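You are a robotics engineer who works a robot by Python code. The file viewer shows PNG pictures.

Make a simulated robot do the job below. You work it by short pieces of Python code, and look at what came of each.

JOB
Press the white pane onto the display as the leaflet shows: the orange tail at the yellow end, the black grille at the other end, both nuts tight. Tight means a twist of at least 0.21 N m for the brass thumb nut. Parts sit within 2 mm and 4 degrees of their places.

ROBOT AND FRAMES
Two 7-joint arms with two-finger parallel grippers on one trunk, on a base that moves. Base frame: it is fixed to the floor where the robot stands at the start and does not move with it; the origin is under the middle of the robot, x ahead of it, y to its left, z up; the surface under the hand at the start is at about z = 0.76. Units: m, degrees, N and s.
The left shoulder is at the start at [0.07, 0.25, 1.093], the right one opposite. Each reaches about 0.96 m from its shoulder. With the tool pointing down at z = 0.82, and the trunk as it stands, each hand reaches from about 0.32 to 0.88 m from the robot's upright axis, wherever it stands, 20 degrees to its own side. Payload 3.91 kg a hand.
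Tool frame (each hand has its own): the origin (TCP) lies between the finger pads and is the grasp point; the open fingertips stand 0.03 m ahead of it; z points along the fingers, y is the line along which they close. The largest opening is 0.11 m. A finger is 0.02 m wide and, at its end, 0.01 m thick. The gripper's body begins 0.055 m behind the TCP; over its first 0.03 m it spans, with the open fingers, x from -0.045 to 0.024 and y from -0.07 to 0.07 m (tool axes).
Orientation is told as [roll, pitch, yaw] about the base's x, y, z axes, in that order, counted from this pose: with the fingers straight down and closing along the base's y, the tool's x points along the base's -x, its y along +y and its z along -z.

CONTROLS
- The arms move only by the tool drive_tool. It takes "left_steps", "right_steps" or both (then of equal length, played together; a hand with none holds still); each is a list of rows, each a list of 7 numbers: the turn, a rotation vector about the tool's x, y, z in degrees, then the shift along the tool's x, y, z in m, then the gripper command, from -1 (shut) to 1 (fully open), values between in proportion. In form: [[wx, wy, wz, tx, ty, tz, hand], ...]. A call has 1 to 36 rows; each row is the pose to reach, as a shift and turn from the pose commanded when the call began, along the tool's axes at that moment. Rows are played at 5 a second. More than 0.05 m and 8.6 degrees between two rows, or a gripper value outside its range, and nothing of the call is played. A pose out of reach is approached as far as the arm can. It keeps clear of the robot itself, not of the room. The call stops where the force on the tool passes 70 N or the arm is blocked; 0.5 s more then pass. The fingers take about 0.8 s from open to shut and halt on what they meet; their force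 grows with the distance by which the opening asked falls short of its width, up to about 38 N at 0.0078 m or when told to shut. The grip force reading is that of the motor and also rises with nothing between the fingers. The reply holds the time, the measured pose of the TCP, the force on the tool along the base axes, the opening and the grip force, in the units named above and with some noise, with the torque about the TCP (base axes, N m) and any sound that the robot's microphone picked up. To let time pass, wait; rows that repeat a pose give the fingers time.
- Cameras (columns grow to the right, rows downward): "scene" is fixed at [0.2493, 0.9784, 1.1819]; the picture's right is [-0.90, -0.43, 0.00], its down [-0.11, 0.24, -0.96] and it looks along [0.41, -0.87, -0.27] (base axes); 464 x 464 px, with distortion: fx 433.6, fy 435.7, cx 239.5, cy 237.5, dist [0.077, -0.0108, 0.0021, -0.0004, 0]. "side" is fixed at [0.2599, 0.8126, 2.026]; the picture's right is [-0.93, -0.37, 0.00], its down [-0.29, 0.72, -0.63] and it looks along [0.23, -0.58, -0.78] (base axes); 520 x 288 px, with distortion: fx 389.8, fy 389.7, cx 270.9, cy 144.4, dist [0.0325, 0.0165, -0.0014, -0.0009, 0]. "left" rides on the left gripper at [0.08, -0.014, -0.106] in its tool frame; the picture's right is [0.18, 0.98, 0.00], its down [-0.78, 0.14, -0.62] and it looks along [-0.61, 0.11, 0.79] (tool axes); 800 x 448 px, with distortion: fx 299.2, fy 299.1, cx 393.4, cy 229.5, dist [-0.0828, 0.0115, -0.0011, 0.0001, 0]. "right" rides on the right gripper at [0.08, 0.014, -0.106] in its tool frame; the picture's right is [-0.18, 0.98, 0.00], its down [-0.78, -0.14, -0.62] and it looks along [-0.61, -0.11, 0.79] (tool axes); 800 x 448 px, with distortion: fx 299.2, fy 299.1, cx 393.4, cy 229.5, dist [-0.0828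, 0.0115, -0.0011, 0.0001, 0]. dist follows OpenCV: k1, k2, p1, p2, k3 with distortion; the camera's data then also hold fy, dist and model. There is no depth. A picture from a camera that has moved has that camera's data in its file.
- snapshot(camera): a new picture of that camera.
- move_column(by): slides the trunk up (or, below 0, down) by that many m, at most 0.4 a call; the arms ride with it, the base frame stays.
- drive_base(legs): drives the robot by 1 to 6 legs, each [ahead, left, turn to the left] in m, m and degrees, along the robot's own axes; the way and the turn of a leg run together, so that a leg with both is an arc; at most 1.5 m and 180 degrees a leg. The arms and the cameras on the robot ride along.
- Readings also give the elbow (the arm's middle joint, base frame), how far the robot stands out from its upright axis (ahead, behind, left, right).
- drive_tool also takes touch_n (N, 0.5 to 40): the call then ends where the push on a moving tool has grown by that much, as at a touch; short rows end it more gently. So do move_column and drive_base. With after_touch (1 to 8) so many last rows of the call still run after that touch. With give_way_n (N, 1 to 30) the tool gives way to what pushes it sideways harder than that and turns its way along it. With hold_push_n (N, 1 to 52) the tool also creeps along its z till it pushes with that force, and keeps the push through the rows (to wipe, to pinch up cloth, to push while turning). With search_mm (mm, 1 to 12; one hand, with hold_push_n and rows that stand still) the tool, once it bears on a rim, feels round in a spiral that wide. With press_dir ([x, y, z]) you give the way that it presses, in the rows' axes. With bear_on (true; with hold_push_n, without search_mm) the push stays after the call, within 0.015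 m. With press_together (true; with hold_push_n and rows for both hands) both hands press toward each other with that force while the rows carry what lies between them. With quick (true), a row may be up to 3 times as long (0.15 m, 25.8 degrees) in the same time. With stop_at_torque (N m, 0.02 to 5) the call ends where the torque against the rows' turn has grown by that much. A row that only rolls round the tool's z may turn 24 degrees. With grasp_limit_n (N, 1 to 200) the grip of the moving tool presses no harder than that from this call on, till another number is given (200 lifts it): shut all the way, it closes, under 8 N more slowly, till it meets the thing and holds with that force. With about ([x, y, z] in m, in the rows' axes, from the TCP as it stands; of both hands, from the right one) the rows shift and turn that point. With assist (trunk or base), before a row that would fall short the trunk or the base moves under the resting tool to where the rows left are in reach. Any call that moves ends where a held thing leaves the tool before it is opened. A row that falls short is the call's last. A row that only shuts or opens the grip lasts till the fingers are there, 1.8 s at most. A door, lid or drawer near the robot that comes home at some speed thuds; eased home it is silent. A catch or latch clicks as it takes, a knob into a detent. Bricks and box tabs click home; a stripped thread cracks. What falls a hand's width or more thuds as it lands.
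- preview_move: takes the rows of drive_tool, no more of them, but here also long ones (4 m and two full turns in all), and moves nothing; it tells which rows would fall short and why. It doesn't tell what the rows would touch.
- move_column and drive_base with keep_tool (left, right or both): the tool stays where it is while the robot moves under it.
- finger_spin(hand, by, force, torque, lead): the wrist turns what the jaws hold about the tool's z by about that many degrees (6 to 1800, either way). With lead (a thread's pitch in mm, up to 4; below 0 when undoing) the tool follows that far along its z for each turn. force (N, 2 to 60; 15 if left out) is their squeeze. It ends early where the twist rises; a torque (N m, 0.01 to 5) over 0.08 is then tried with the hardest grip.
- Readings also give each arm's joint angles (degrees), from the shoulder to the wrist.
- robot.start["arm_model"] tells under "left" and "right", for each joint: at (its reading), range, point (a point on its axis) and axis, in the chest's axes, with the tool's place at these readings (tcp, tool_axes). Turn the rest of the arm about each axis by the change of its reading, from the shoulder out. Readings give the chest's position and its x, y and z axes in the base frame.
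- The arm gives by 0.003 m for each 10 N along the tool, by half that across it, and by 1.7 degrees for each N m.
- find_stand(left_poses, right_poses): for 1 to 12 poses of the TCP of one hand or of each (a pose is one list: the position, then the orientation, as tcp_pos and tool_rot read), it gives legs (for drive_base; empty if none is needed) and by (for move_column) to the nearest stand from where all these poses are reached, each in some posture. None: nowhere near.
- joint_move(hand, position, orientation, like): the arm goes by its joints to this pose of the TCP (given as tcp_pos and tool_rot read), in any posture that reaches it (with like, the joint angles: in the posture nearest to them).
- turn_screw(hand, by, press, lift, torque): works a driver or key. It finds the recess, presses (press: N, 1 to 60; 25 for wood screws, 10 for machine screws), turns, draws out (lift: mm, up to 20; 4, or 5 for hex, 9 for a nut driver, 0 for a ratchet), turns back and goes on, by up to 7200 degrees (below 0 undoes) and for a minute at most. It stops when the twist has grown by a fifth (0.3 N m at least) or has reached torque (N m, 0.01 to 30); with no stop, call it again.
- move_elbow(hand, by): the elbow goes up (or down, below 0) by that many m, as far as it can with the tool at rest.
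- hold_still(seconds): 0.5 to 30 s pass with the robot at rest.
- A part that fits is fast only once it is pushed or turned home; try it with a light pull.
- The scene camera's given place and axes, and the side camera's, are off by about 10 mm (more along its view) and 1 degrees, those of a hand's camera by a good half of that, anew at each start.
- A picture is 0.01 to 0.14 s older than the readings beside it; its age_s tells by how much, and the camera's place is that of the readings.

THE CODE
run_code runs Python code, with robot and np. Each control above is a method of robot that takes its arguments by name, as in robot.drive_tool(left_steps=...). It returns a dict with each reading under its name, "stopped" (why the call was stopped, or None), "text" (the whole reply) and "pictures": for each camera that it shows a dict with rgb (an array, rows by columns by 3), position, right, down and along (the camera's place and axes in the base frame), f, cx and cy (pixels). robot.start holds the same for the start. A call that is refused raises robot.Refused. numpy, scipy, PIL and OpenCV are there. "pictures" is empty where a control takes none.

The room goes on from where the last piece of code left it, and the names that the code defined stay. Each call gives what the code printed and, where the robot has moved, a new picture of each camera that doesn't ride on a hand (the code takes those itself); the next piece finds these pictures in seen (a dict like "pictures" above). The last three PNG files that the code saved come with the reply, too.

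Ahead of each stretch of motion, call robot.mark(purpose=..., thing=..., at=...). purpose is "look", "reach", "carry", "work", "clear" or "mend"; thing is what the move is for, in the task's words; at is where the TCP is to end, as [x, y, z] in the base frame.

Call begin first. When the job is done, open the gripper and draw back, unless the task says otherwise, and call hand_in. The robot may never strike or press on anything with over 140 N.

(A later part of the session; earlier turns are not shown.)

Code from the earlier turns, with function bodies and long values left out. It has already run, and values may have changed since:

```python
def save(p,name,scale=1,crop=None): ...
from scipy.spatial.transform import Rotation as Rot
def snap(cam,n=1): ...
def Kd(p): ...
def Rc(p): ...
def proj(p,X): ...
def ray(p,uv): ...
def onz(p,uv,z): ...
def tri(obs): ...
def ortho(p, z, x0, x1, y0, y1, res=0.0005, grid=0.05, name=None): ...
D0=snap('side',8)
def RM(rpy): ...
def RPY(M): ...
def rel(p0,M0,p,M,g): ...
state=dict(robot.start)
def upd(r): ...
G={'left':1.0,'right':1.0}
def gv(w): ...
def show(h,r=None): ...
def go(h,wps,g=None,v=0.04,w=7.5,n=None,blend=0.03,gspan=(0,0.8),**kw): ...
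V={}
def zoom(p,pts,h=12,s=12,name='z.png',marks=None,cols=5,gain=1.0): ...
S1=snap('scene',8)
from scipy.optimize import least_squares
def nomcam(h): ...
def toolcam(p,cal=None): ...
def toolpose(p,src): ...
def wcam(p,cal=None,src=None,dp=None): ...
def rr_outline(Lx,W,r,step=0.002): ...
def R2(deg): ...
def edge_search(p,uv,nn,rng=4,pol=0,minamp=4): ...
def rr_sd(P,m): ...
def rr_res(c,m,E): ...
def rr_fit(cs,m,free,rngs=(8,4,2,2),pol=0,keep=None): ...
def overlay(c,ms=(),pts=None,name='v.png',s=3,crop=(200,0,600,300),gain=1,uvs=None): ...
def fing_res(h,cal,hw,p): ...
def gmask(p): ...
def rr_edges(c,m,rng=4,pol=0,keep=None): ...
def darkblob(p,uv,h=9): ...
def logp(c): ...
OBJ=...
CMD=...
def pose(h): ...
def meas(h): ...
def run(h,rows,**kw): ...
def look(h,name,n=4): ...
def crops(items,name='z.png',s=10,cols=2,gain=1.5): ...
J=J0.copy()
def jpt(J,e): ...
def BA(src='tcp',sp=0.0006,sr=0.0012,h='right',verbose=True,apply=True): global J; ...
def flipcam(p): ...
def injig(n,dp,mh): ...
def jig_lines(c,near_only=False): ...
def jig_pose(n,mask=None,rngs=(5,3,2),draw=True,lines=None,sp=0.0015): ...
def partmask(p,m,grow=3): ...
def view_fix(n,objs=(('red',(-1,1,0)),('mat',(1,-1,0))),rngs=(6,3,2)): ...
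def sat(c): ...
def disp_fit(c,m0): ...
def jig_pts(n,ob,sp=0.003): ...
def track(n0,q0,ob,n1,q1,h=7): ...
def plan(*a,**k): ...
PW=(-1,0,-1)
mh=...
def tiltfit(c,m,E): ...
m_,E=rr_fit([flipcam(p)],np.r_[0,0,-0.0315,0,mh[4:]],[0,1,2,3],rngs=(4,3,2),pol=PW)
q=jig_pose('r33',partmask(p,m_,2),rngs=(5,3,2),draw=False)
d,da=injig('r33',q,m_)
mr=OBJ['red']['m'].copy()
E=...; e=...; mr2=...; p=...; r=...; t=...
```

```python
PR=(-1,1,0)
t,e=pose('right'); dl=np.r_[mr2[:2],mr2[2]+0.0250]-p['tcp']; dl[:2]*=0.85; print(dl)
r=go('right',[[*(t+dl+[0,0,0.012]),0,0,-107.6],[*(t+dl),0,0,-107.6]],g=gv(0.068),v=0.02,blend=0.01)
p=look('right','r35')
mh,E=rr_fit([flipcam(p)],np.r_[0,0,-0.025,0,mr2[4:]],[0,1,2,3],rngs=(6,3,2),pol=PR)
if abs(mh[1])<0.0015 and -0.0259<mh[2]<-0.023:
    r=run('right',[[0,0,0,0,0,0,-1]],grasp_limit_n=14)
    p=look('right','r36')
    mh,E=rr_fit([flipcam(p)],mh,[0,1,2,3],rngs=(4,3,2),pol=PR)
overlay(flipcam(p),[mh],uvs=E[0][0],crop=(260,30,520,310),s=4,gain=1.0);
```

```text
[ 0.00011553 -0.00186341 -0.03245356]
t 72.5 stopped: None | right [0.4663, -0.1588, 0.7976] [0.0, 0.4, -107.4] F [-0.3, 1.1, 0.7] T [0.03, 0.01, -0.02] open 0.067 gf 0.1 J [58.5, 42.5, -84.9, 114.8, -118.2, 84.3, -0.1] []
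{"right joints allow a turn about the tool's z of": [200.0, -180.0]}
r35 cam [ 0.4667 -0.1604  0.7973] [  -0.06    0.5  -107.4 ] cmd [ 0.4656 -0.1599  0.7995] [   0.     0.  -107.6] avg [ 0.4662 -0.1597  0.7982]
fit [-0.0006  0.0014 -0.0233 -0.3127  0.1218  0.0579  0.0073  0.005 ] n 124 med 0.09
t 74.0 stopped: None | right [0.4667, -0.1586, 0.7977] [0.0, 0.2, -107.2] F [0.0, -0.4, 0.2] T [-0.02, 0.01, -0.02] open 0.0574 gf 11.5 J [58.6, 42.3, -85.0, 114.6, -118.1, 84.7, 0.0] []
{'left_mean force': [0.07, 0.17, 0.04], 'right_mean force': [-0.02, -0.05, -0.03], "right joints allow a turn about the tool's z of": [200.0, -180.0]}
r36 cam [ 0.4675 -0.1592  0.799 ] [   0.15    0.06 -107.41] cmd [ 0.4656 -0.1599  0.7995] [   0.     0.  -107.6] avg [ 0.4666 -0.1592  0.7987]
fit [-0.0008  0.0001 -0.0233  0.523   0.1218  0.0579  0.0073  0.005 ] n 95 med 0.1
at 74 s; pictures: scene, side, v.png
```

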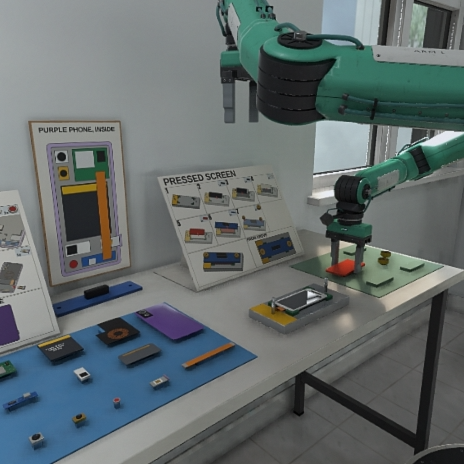

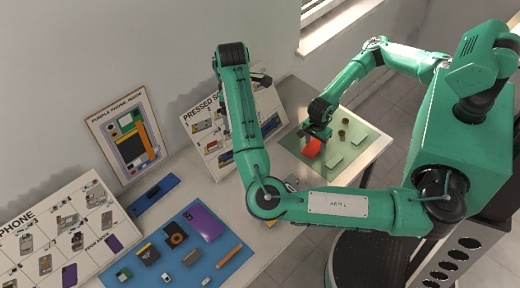

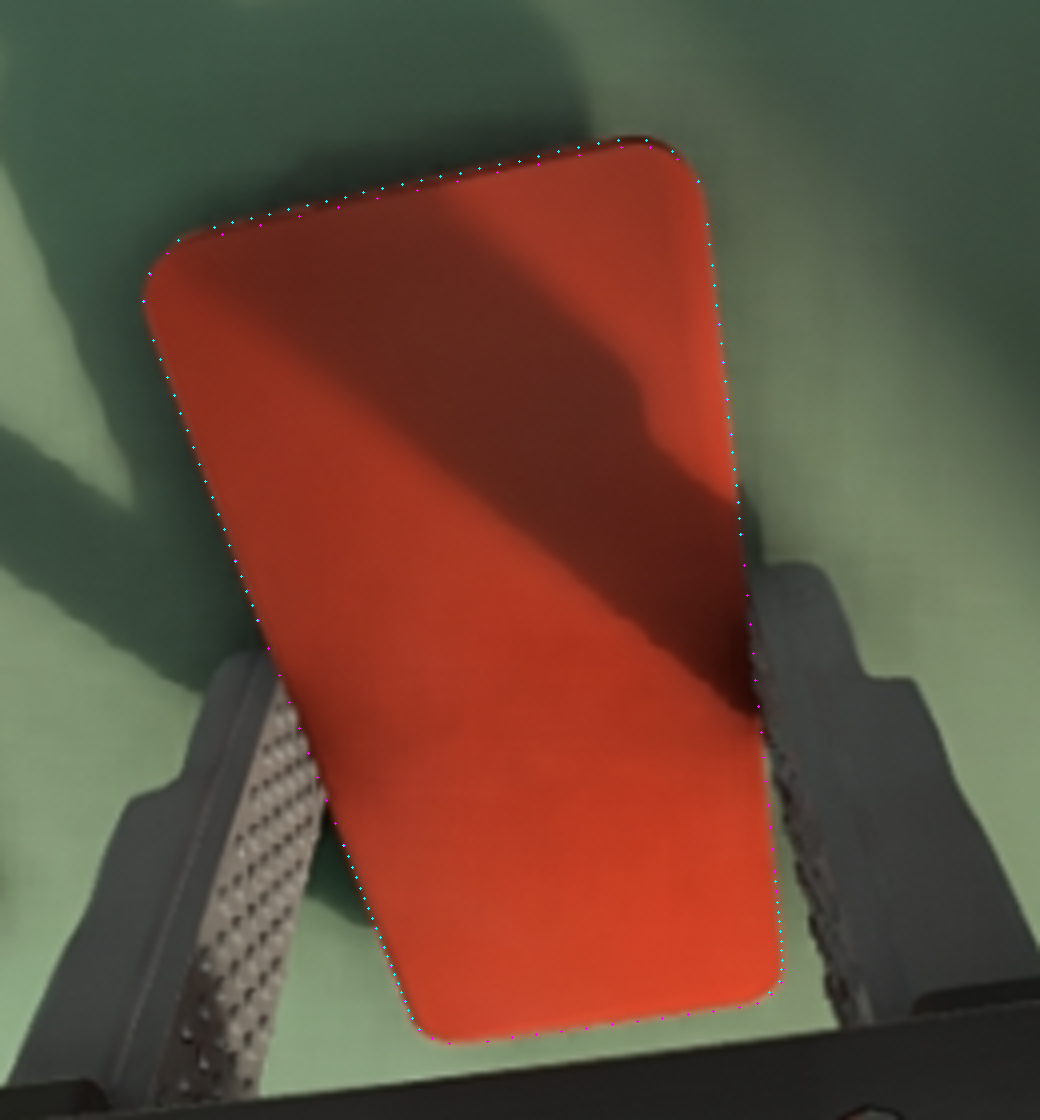

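```python
robot.mark(purpose='carry',thing='red pad',at=[0.505,0.123,0.817])
t,e=pose('right')
r=go('right',[[t[0],t[1],0.835,0,0,e[2]],[0.48,-0.06,0.863,0,0,-110],[0.5047,0.1225,0.863,0,0,-113.15],[0.5047,0.1225,0.822,0,0,-113.15]],v=0.026,blend=0.025)
p=look('right','r37',6)
if not r['stopped']:
    mh,E=rr_fit([flipcam(p)],mh,[0,1,2,3],rngs=(3,2,2),pol=PR,keep=lambda P,N:~((N[:,0]>0.99)&(np.abs(P[:,1])<0.009)))
    q=jig_pose('r37',partmask(p,mh,2),rngs=(7,4,2)); d,da=injig('r37',q,mh)
```

```text
t 78.3 stopped: None | right [0.5053, 0.1259, 0.8243] [0.1, 0.1, -112.9] F [0.0, 0.2, -0.9] T [-0.02, -0.03, -0.01] open 0.0574 gf 11.5 J [64.0, 1.4, -85.5, 84.7, -116.7, 90.9, 15.1] []
{"right joints allow a turn about the tool's z of": [180.0, -190.0]}
r37 cam [0.5062 0.1248 0.8236] [   0.19    0.04 -113.09] cmd [0.5047 0.1225 0.822 ] [   0.      0.   -113.15] avg [0.5054 0.1244 0.8233]
fit [-0.0007  0.0001 -0.0234  0.5524  0.1218  0.0579  0.0073  0.005 ] n 85 med 0.07
jig_pose r37 105 cost 4.3 [-0.4   0.86  0.43] [ 0.01 -0.    0.09] tcp [0.505  0.1253 0.8237]
part - nest: world [-0.07  2.09 23.11] uv [1.9  0.87] ang 0.33 tool [   0.09    0.06 -112.96]
at 78 s; pictures: scene, side, v.png
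```

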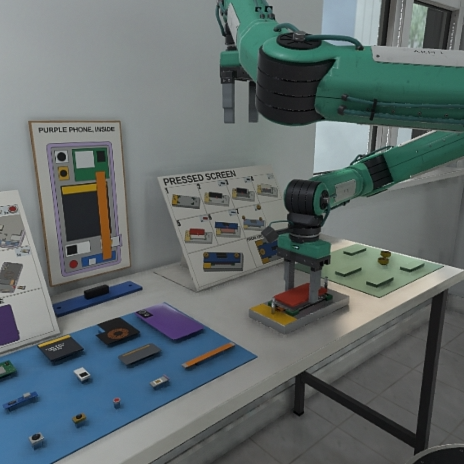

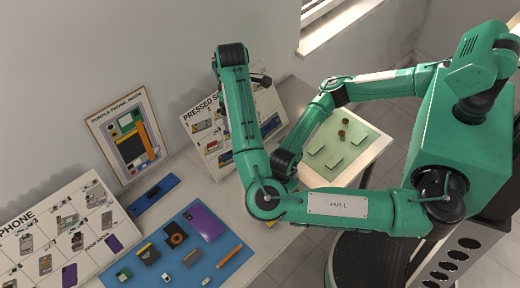

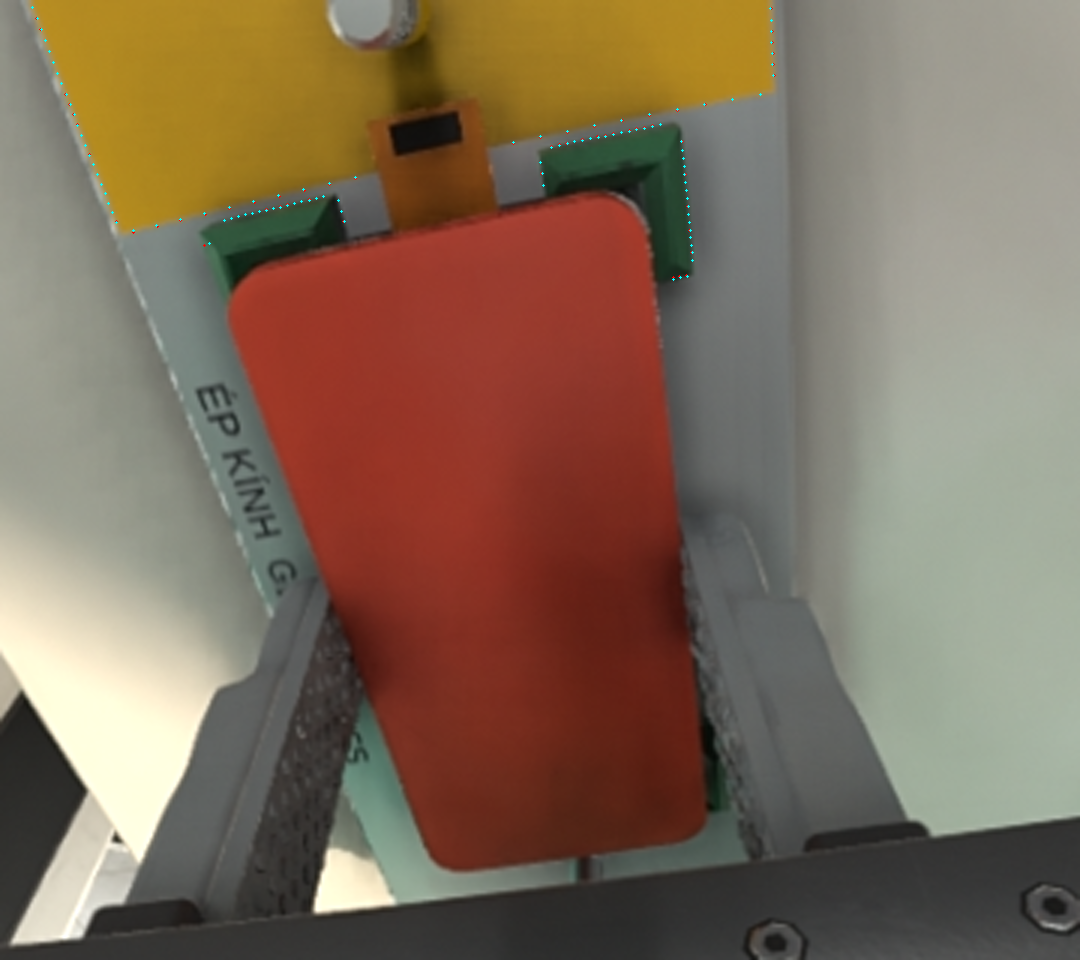

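```python
t,e=pose('right')
r=go('right',[[t[0],t[1]-0.0017,t[2]-0.0058,0,0,e[2]-0.15]],v=0.0025,touch_n=2.5)
p=look('right','r38',6)
q=jig_pose('r38',partmask(p,mh,2),rngs=(5,3,2)); d,da=injig('r38',q,mh)
if np.abs(d[:2]@R2(J[3])).max()<0.00055 and abs(da)<0.35:
    robot.mark(purpose='clear',thing='red pad',at=[0.505,0.123,0.87])
    r=run('right',[[0,0,0,0,0,0,gv(0.070)]])
    p=look('right','r39',8)
    m_,E=rr_fit([flipcam(p)],np.r_[mh[:2],-0.028,mh[3:]],[0,1,2,3],rngs=(4,3,2),pol=PR); tiltfit(flipcam(p),m_,E[0])
    q=jig_pose('r39',partmask(p,m_,2),rngs=(5,3,2)); d,da=injig('r39',q,m_)
```

```text
t 79.8 stopped: None | right [0.5055, 0.1224, 0.8168] [0.1, 0.1, -112.9] F [1.0, -0.8, -0.6] T [-0.02, 0.01, 0.03] open 0.0574 gf 11.6 J [63.6, 1.8, -85.9, 84.7, -117.0, 90.4, 14.8] []
{"right joints allow a turn about the tool's z of": [180.0, -190.0]}
r38 cam [0.5054 0.121  0.8165] [   0.16    0.   -112.93] cmd [0.5047 0.1208 0.8162] [   0.     0.  -113.3] avg [0.5052 0.1214 0.8165]
jig_pose r38 116 cost 8.6 [0.12 0.6  1.04] [0.   0.02 0.04] tcp [0.5053 0.122  0.8175]
part - nest: world [ 0.25 -1.19 16.9 ] uv [-1.   -0.69] ang 0.29 tool [   0.07    0.03 -113.  ]
at 80 s; pictures: scene, side, v.png
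```

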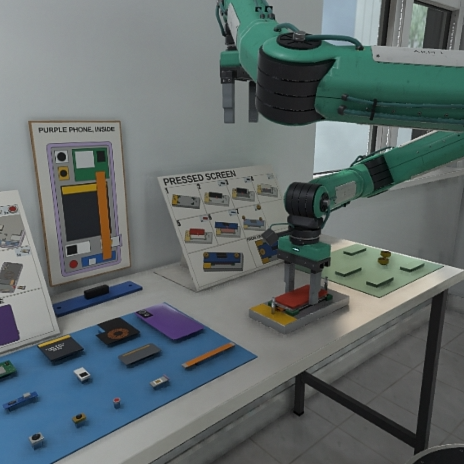

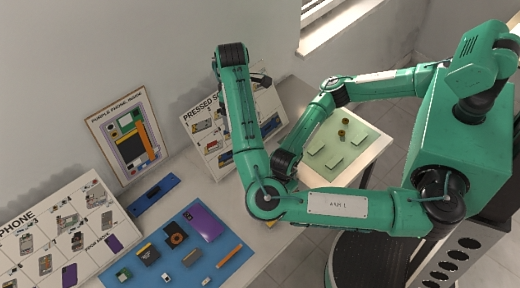

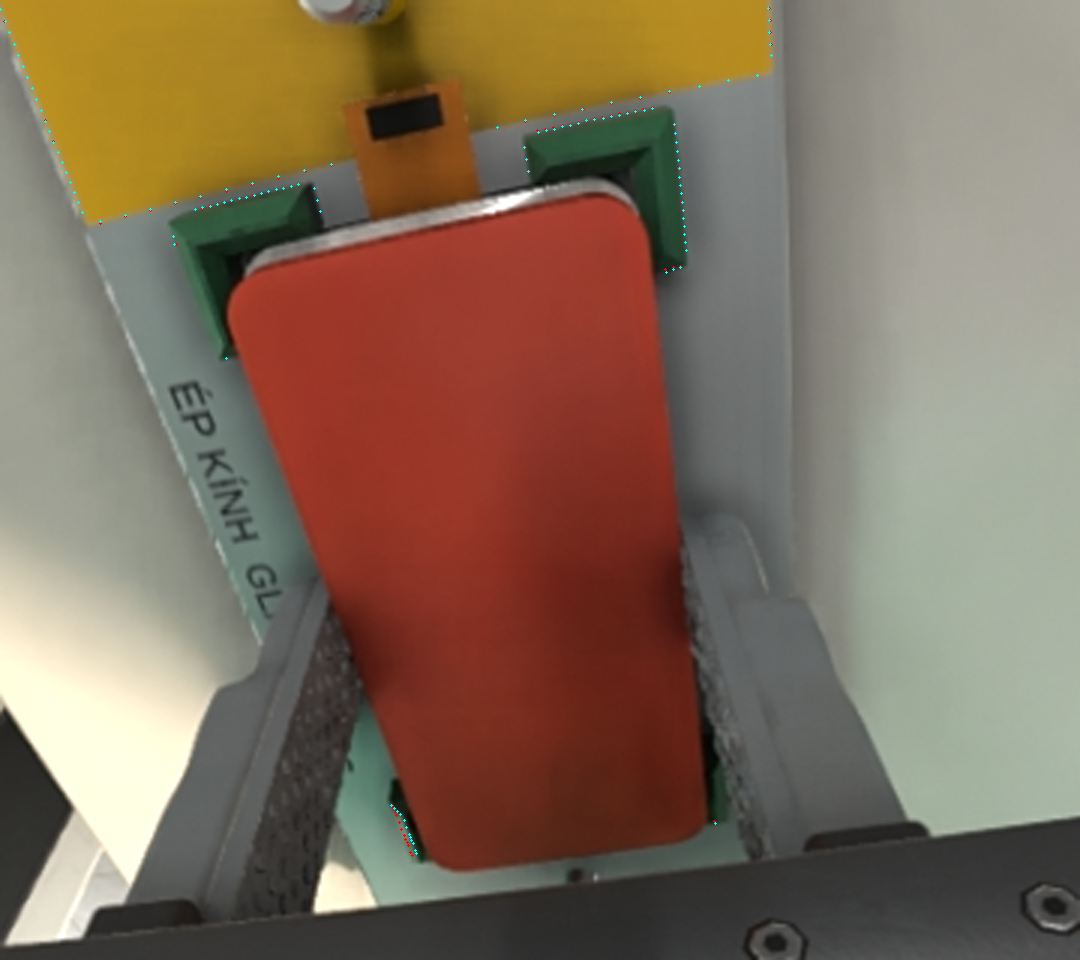

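```python
t,e=pose('right')
r=go('right',[[t[0],t[1]+0.0004,t[2],0,0,e[2]-0.1]],n=2)
p=look('right','r38b',6)
q=jig_pose('r38b',partmask(p,mh,2),rngs=(5,3,2)); d,da=injig('r38b',q,mh)
if np.abs(d[:2]@R2(J[3])).max()<0.0007 and abs(da)<0.4:
    robot.mark(purpose='clear',thing='red pad',at=[0.505,0.123,0.87])
    r=run('right',[[0,0,0,0,0,0,gv(0.070)]])
    p=look('right','r39',8)
    m_,E=rr_fit([flipcam(p)],np.r_[mh[:2],-0.028,mh[3:]],[0,1,2,3],rngs=(4,3,2),pol=PR); tiltfit(flipcam(p),m_,E[0])
    q=jig_pose('r39',partmask(p,m_,2),rngs=(5,3,2)); d,da=injig('r39',q,m_)
```

```text
t 80.9 stopped: None | right [0.5035, 0.1226, 0.8169] [0.0, 0.1, -113.5] F [0.2, -0.3, -0.1] T [-0.03, 0.02, -0.02] open 0.0574 gf 11.1 J [63.5, 1.7, -85.9, 84.7, -117.0, 90.5, 15.3] []
{"right joints allow a turn about the tool's z of": [180.0, -190.0]}
r38b cam [0.5056 0.1222 0.8165] [   0.18    0.   -113.53] cmd [0.5047 0.1212 0.8162] [   0.     0.  -113.4] avg [0.5046 0.122  0.8165]
jig_pose r38b 105 cost 4.1 [0.08 0.17 0.53] [ 0.02 -0.    0.05] tcp [0.5047 0.1222 0.8171]
part - nest: world [-0.39 -0.99 16.45] uv [-1.07 -0.03] ang -0.14 tool [   0.05    0.06 -113.42]
at 81 s; pictures: scene, side, v.png
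```

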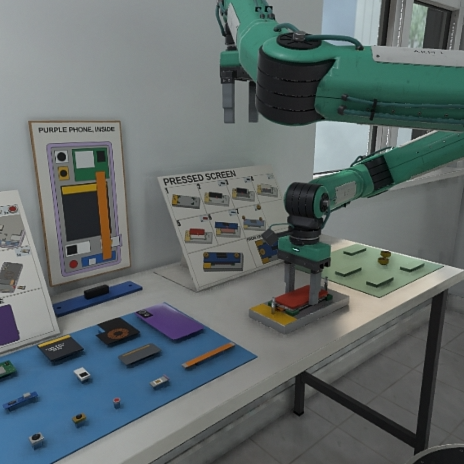

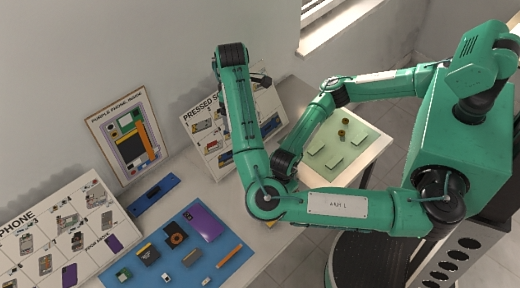

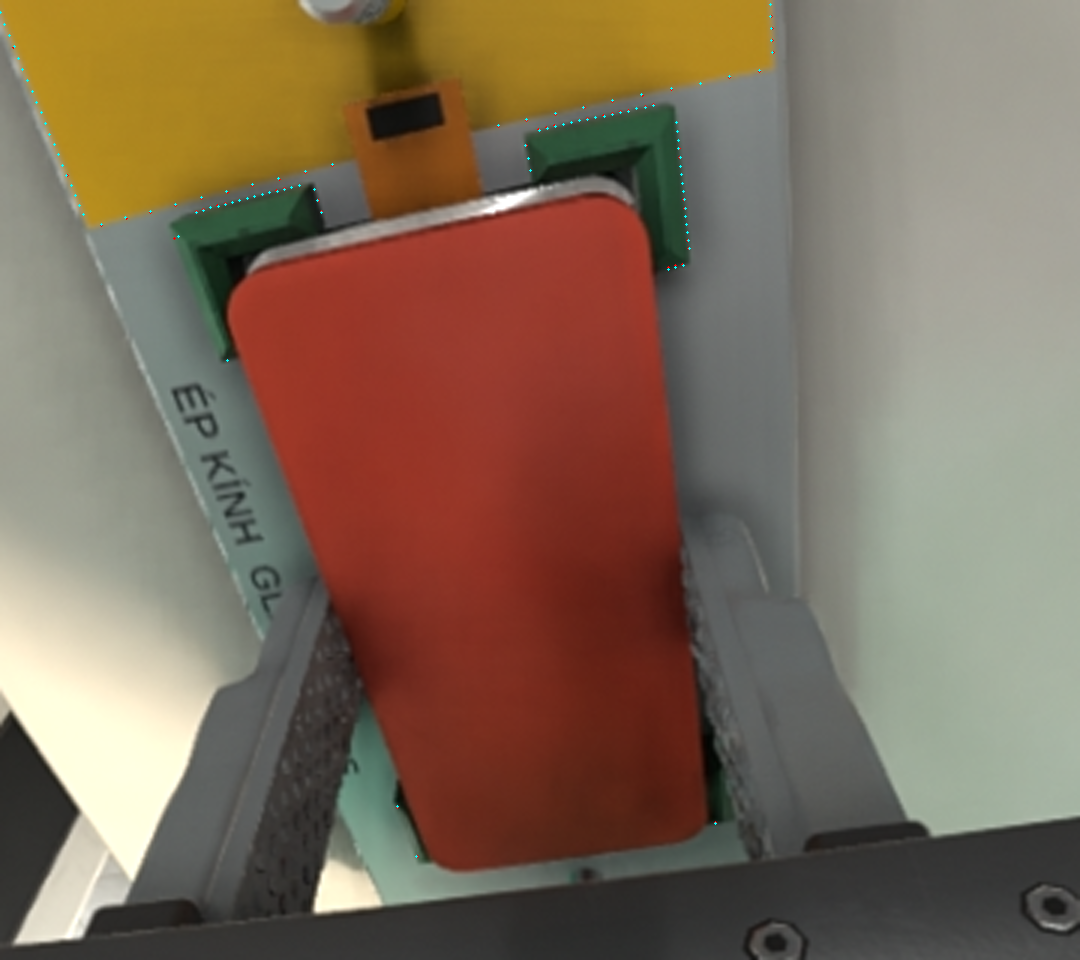

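```python
t,e=pose('right')
r=go('right',[[t[0]+0.00025,t[1]+0.0006,t[2],0,0,e[2]]],n=2)
p=look('right','r38c',6)
q=jig_pose('r38c',partmask(p,mh,2),rngs=(5,3,2)); d,da=injig('r38c',q,mh)
if np.abs(d[:2]@R2(J[3])).max()<0.001 and abs(da)<0.5:
    robot.mark(purpose='clear',thing='red pad',at=[0.505,0.123,0.87])
    r=run('right',[[0,0,0,0,0,0,gv(0.070)]])
    p=look('right','r39',8)
    m_,E=rr_fit([flipcam(p)],np.r_[mh[:2],-0.028,mh[3:]],[0,1,2,3],rngs=(4,3,2),pol=PR); tiltfit(flipcam(p),m_,E[0])
    q=jig_pose('r39',partmask(p,m_,2),rngs=(5,3,2)); d,da=injig('r39',q,m_)
```

```text
t 81.4 stopped: None | right [0.5034, 0.1226, 0.8168] [0.0, 0.1, -113.5] F [0.0, -0.4, -0.6] T [-0.03, 0.0, -0.01] open 0.0574 gf 11.6 J [63.5, 1.7, -85.9, 84.7, -117.0, 90.5, 15.3] []
{"right joints allow a turn about the tool's z of": [180.0, -190.0]}
r38c cam [0.5056 0.1222 0.8165] [   0.17   -0.01 -113.52] cmd [0.505  0.1218 0.8162] [   0.     0.  -113.4] avg [0.5047 0.1222 0.8165]
jig_pose r38c 105 cost 4.1 [-0.04 -0.03  0.51] [0.02 0.   0.05] tcp [0.5046 0.1222 0.817 ]
part - nest: world [-0.47 -1.   16.37] uv [-1.11  0.05] ang -0.14 tool [   0.05    0.05 -113.43]
at 81 s; pictures: scene, side, v.png
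```

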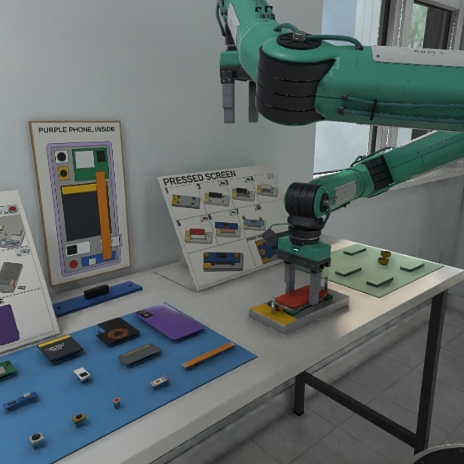

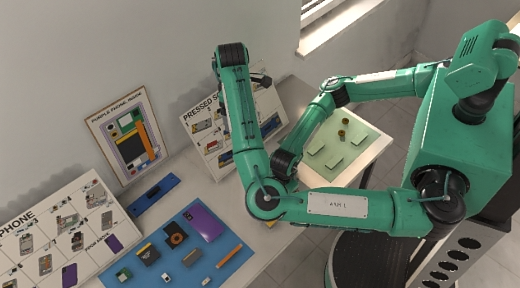

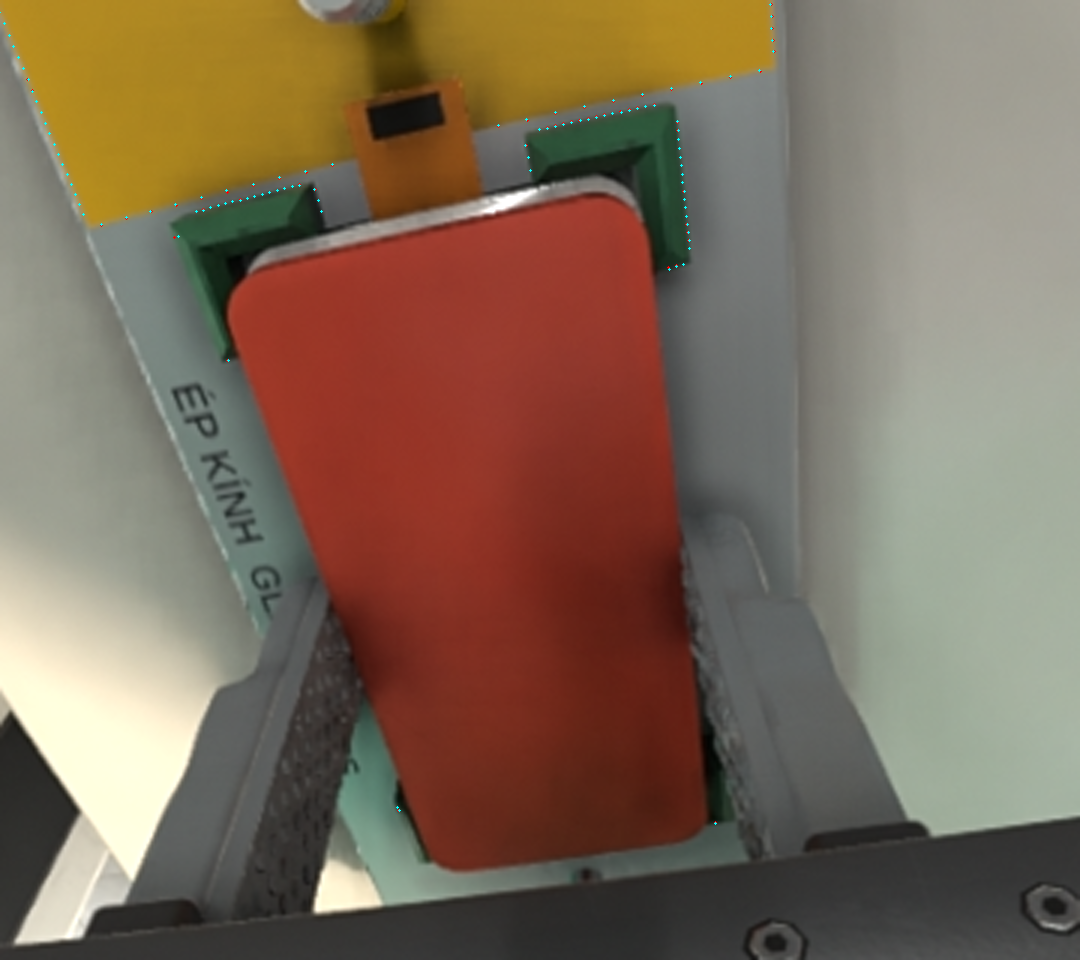

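```python
robot.mark(purpose='clear',thing='red pad',at=[0.505,0.123,0.87])
r=run('right',[[0,0,0,0,0,0,gv(0.070)]])
p=look('right','r39',8)
m_,E=rr_fit([flipcam(p)],np.r_[mh[:2],-0.028,mh[3:]],[0,1,2,3],rngs=(4,3,2),pol=PR); tiltfit(flipcam(p),m_,E[0])
q=jig_pose('r39',partmask(p,m_,2),rngs=(5,3,2)); d,da=injig('r39',q,m_)
```

```text
t 82.0 stopped: None | right [0.5035, 0.1229, 0.8169] [0.0, 0.1, -113.5] F [0.4, 1.0, -0.1] T [-0.02, -0.03, -0.01] open 0.0705 gf 0.1 J [63.5, 1.7, -85.9, 84.6, -116.9, 90.5, 15.3] []
{'left_mean force': [-0.13, 0.06, -0.14], 'right_mean force': [-0.21, -0.1, -0.16], "right joints allow a turn about the tool's z of": [180.0, -190.0]}
r39 cam [0.5056 0.1225 0.8166] [   0.14   -0.07 -113.52] cmd [0.505  0.1218 0.8162] [   0.     0.  -113.4] avg [0.5047 0.1224 0.8166]
fit [ 0.      0.0002 -0.0282  0.8336  0.1218  0.0579  0.0073  0.005 ] n 164 med 0.14
tilt fit [ 0.      0.0002 -0.0281  0.7971  0.4715 -0.3581]
jig_pose r39 126 cost 4.4 [-0.06  0.02  0.36] [0.04 0.   0.05] tcp [0.5046 0.1224 0.8169]
part - nest: world [-0.27 -0.01 11.49] uv [-0.11  0.24] ang 0.14 tool [   0.03    0.04 -113.42]
at 82 s; pictures: scene, side, v.png
```

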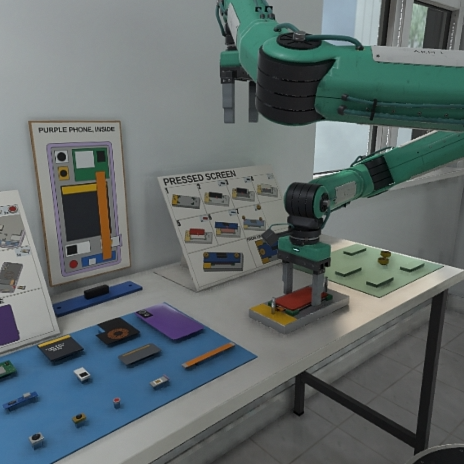

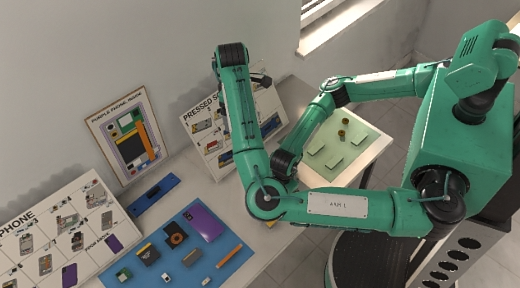

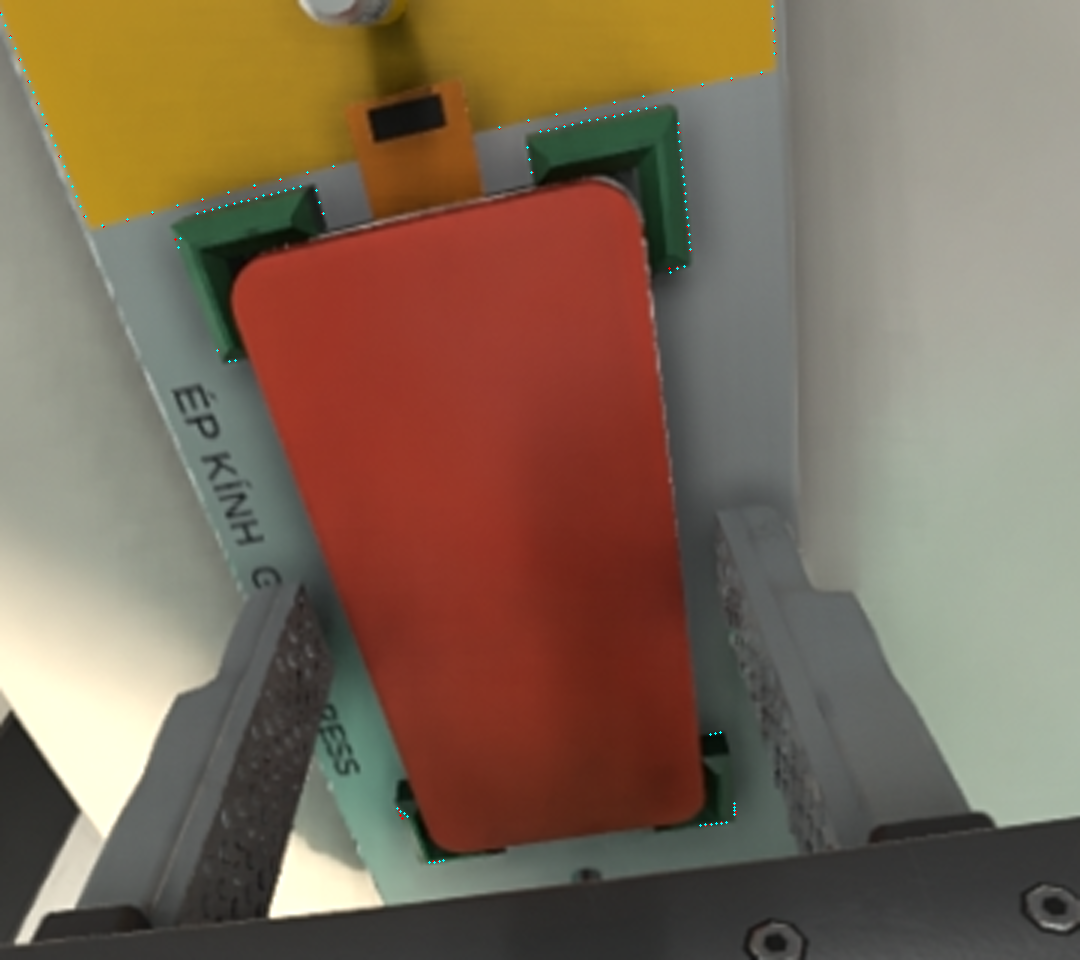

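```python
def refine(p,X,uv):
    X=np.array(X);uv=np.array(uv)
    def cam(x):
        q=dict(p); M=Rot.from_rotvec(x[3:]).as_matrix(); q['position']=p['position']+x[:3]
        for k in('right','down','along'): q[k]=M@p[k]
        return q
    s=least_squares(lambda x:np.r_[((proj(cam(x),X)-uv)/0.5).ravel(),x[:3]/0.012,x[3:]/0.02],np.zeros(6),x_scale=1e-3); print(s.cost,s.x.round(4)); return cam(s.x)
m=OBJ['mat']['m']; cor=np.array([[-1,-1],[-1,1],[1,1],[1,-1]])*m[4:6]/2@R2(m[3]).T+m[:2]; cor=np.c_[cor,np.full(4,0.7602)]
f10=lambda x,y:(240+x/10-0.45,270+y/10-0.45); f4=lambda x,y:(140+x/4-0.375,150+y/4-0.375); f5=lambda x,y:(170+x/5-0.4,50+y/5-0.4); f3=lambda x,y:(x/3-0.33,y/3-0.33)
SC=refine(S1,[jpt(J,e) for e in('Lb,-Wb,0','Lb,Wb,0','-Lb,Wb,0','-Lb,-Wb,0','us,0,hs','-us,0,hs')]+[cor[1],cor[2],cor[3]],[f10(90,388),f10(450,565),f10(1095,265),f10(738,130),f10(337,275),f10(860,80),f4(1217,465),f4(958,590),f4(597,465)])
DC=refine(D0,[cor[0],cor[1],cor[2],cor[3],jpt(J,'-Lb,-Wb,0'),jpt(J,'-Lb,Wb,0'),[0.386,-0.3378,0.7758],[0.3831,-0.2673,0.7758]],[f5(793,255),f5(1057,425),f5(803,662),f5(536,460),f5(605,615),f5(706,695),f5(877,352),f5(858,412)])
print('phone board top right',tri([(SC,f3(52,571)),(DC,f3(277,505))]))
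print('phone board bottom right',tri([(SC,f3(182,1002)),(DC,f3(430,710))]))
print('leaflet top left',tri([(SC,f3(472,530)),(DC,f3(537,350))]))
print('leaflet bottom left',tri([(SC,f3(590,872)),(DC,f3(650,547))]))
print('poster bl',tri([(SC,f3(152,857)),(DC,f3(370,564))]))
print('poster br',tri([(SC,f3(392,800)),(DC,f3(507,467))]))
print('poster tr',tri([(SC,f3(360,363)),(DC,f3(432,257))]))
print('hole R',tri([(SC,f3(398,854)),(DC,f3(519,535))]))
print('hole L',tri([(SC,f3(174,922)),(DC,f3(404,629))]))
print('leg foot (side)',onz(DC,[f3(1062,622)],0.3),onz(DC,[f3(1062,622)],0.0))
for v in(900,1100,1300):
    u=1322+(v-900)*(1268-1322)/400
    best=min((tri([(SC,f3(u,v)),(DC,f3(1115+(1065-1115)*s,485+(615-485)*s))]) for s in np.linspace(-1,1.5,100)),key=lambda r:np.abs(r[1]).sum()); print('leg',best)
print('base rim',onz(DC,[f3(972,830),f3(985,765),f3(1005,740)],0.25),onz(wcam(V['r16']),[(150,147),(190,172),(232,181)],0.25),onz(wcam(V['r5']),[(157,77),(137,130),(160,188),(255,250)],0.25))
```

```text
4.980082258642633 [ 0.0016  0.0022 -0.0002  0.0097  0.0106 -0.0011]
0.9765716970141889 [ 0.0018  0.001  -0.0033  0.0097 -0.0007 -0.0036]
phone board top right (array([1.03932557, 0.3711986 , 1.0212613 ]), [array([-1.2, -0.1]), array([ 0.7, -0.2])])
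phone board bottom right (array([0.89677603, 0.42980022, 0.76033585]), [array([-0.9,  0. ]), array([ 0.5, -0.1])])
leaflet top left (array([0.90149379, 0.08456342, 1.02250329]), [array([-0., -0.]), array([ 0., -0.])])
leaflet bottom left (array([0.76194705, 0.13914853, 0.76293726]), [array([-0., -0.]), array([ 0., -0.])])
poster bl (array([1.06415919, 0.29838462, 0.78221062]), [array([-0.4,  0. ]), array([ 0.2, -0.1])])
poster br (array([0.98904297, 0.10340828, 0.77686424]), [array([-0.1, -0. ]), array([ 0.1, -0. ])])
poster tr (array([0.98902867, 0.10413943, 1.15401935]), [array([-0.1, -0. ]), array([ 0.1, -0. ])])
hole R (array([0.92132707, 0.18509513, 0.76742425]), [array([-1.3, -0. ]), array([ 0.8, -0.1])])
hole L (array([0.98192636, 0.35484561, 0.76752961]), [array([-0.2,  0. ]), array([ 0.1, -0. ])])
leg foot (side) [[ 0.24210918 -0.22904309  0.3       ]] [[ 0.2386936  -0.41061444  0.        ]]
leg (array([ 0.22343037, -0.39836246,  0.63013184]), [array([0., 0.]), array([-0., -0.])])
leg (array([ 0.22030651, -0.58790218,  0.29521186]), [array([0., 0.]), array([-0., -0.])])
leg (array([ 0.21994276, -0.76285925, -0.11589248]), [array([0., 0.]), array([-0., -0.])])
base rim [[ 0.28004463  0.1400403   0.25      ]
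 [ 0.29093134  0.03411607  0.25      ]
 [ 0.2731575  -0.01762263  0.25      ]] [[-0.25856754 -0.1326715   0.25      ]
 [-0.19786614 -0.22369476  0.25      ]
 [-0.09935238 -0.27849206  0.25      ]] [[ 0.00703694  0.28836516  0.25      ]
 [-0.15777241  0.24809364  0.25      ]
 [-0.26787902  0.11139678  0.25      ]
 [-0.21289444 -0.21357674  0.25      ]]
at 82 s; pictures: none, as the robot has not moved
```

```python
def prev(h,base,wps):
    b0=np.array(state['robot x, y, heading'][:2])
    p0,e0=pose(h);M0=RM(e0); rows=[]
    for w in wps:
        xy=R2(-base[2])@(np.array(w[:2])-base[:2])+b0
        rows.append(rel(p0,M0,[*xy,w[2]],RM([0,0,w[3]-base[2]]),0.5))
    return robot.preview_move(**{h+'_steps':rows})['text']
for base in([0.09,0.06,-22],[0.10,0.09,-20],[0.12,0.10,-12],[0.08,0.05,-25]):
    base=np.array(base); print(base)
    print(' L',prev('left',base,[[0.78,0.26,1.0,50],[0.948,0.259,0.87,70],[0.948,0.259,0.80,70],[0.948,0.259,0.87,70],[0.7,0.22,0.89,69],[0.50,0.111,0.89,67.3],[0.50,0.111,0.83,67.3],[0.50,0.111,0.9,67.3],[0.6,0.35,1.0,60]]))
    print(' R',prev('right',base,[[0.45,0,0.87,-112],[0.383,-0.267,0.86,-112],[0.383,-0.267,0.8,-112],[0.386,-0.338,0.8,-112],[0.386,-0.338,0.87,-112],[0.539,0.204,0.87,-112],[0.539,0.204,0.83,-112],[0.47,0.04,0.83,-112]]))
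```

```text
[  0.09   0.06 -22.  ]
 L every row is in reach
 R right hand would fall short: row 6, 7 (row 6: the arm would meet the robot's body; short by 0.02 m and 0.0 degrees; another posture of the arm reaches the last pose; with assist the robot looks for a place from which the rows are in reach)
[  0.1    0.09 -20.  ]
 L every row is in reach
 R every row is in reach
[  0.12   0.1  -12.  ]
 L left hand would fall short: row 5, 6, 7, 8, 9 (row 5: the arm would meet the other arm; short by 0.012 m and 0.0 degrees; another posture of the arm reaches the last pose; with assist the robot looks for a place from which the rows are in reach)
 R every row is in reach
[  0.08   0.05 -25.  ]
 L every row is in reach
 R right hand would fall short: row 6, 7, 8 (row 6: the arm would meet the robot's body; short by 0.053 m and 0.0 degrees; another posture of the arm reaches the last pose; with assist the robot looks for a place from which the rows are in reach)
at 82 s; pictures: scene, side
```

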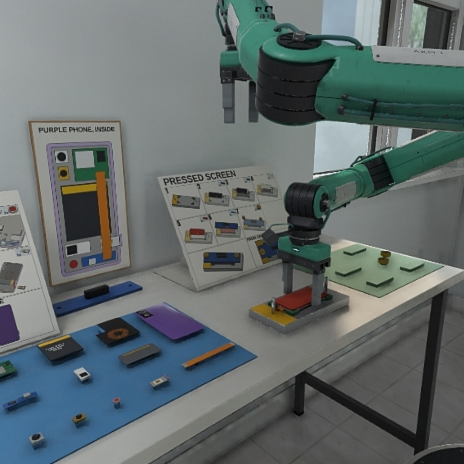

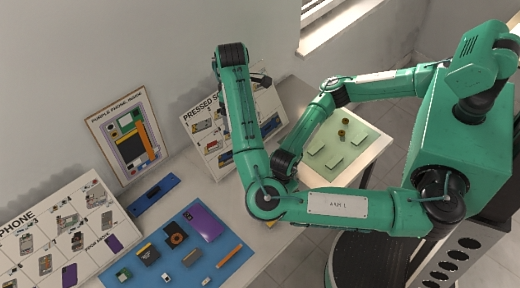

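```python
def run2(rl,rr,**kw):
    P={h:pose(h) for h in('left','right')}
    r=upd(robot.drive_tool(left_steps=rl,right_steps=rr,**kw))
    for h,rows in(('left',rl),('right',rr)):
        p0,e0=P[h];M0=RM(e0);a=np.array(rows[-1]); G[h]=a[6]; show(h,r)
        CMD[h]=(p0+M0@a[3:6],RPY(M0@Rot.from_rotvec(a[:3],degrees=True).as_matrix())) if not r['stopped'] else meas(h)
    return r
CMD['left']=meas('left'); print(CMD['left']); look('left','l1')
t,e=pose('right')
rr=plan('right',[[t[0],t[1],0.872,0,0,e[2]],[0.44,-0.07,0.872,0,0,-113],[0.3832,-0.2675,0.85,0,0,-112.7]],g=gv(0.052),blend=0.025,gspan=(0.3,0.9))
rl=plan('left',[[0.66,0.36,1.07,0,0,60]],g=gv(0.06),n=len(rr))
pv=robot.preview_move(left_steps=rl,right_steps=rr); print(len(rr),pv['text'])
if 'every row' in pv['text']:
    robot.mark(purpose='reach',thing='blue plate',at=[0.948,0.259,0.802])
    r=run2(rl,rr)
    save(look('left','l2'),'l.png',2); save(look('right','r40'),'r.png',2)
```

```text
(array([0.65424077, 0.11681668, 1.18892657]), array([-0.01805977,  0.09949115,  0.12186601]))
l1 cam [0.6541 0.116  1.1892] [-0.04  0.1   0.14] cmd [0.6542 0.1168 1.1889] [-0.02  0.1   0.12] avg [0.6542 0.1168 1.1889]
14 every row is in reach
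t 86.2 stopped: None | left [0.6578, 0.3594, 1.0702] [0.2, 0.0, 59.8] F [0.5, 0.0, 0.0] T [0.01, 0.01, 0.03] open 0.0604 gf 0.0 J [95.7, 50.7, -88.0, 84.4, 92.8, -96.8, 93.7] []
t 86.2 stopped: None | right [0.3844, -0.2678, 0.8506] [0.0, 0.1, -113.0] F [0.2, -0.1, 0.2] T [0.01, -0.01, -0.01] open 0.0533 gf 0.1 J [56.8, 64.8, -81.5, 133.0, -115.1, 83.4, 1.5] []
l2 cam [0.6571 0.3604 1.0699] [ 0.19 -0.11 59.91] cmd [0.66 0.36 1.07] [ 0.  0. 60.] avg [0.6583 0.3599 1.07  ]
r40 cam [ 0.3849 -0.2679  0.8508] [  -0.06    0.17 -113.01] cmd [ 0.3832 -0.2675  0.85  ] [   0.     0.  -112.7] avg [ 0.3842 -0.2677  0.8505]
at 86 s; pictures: scene, side, l.png, r.png
```

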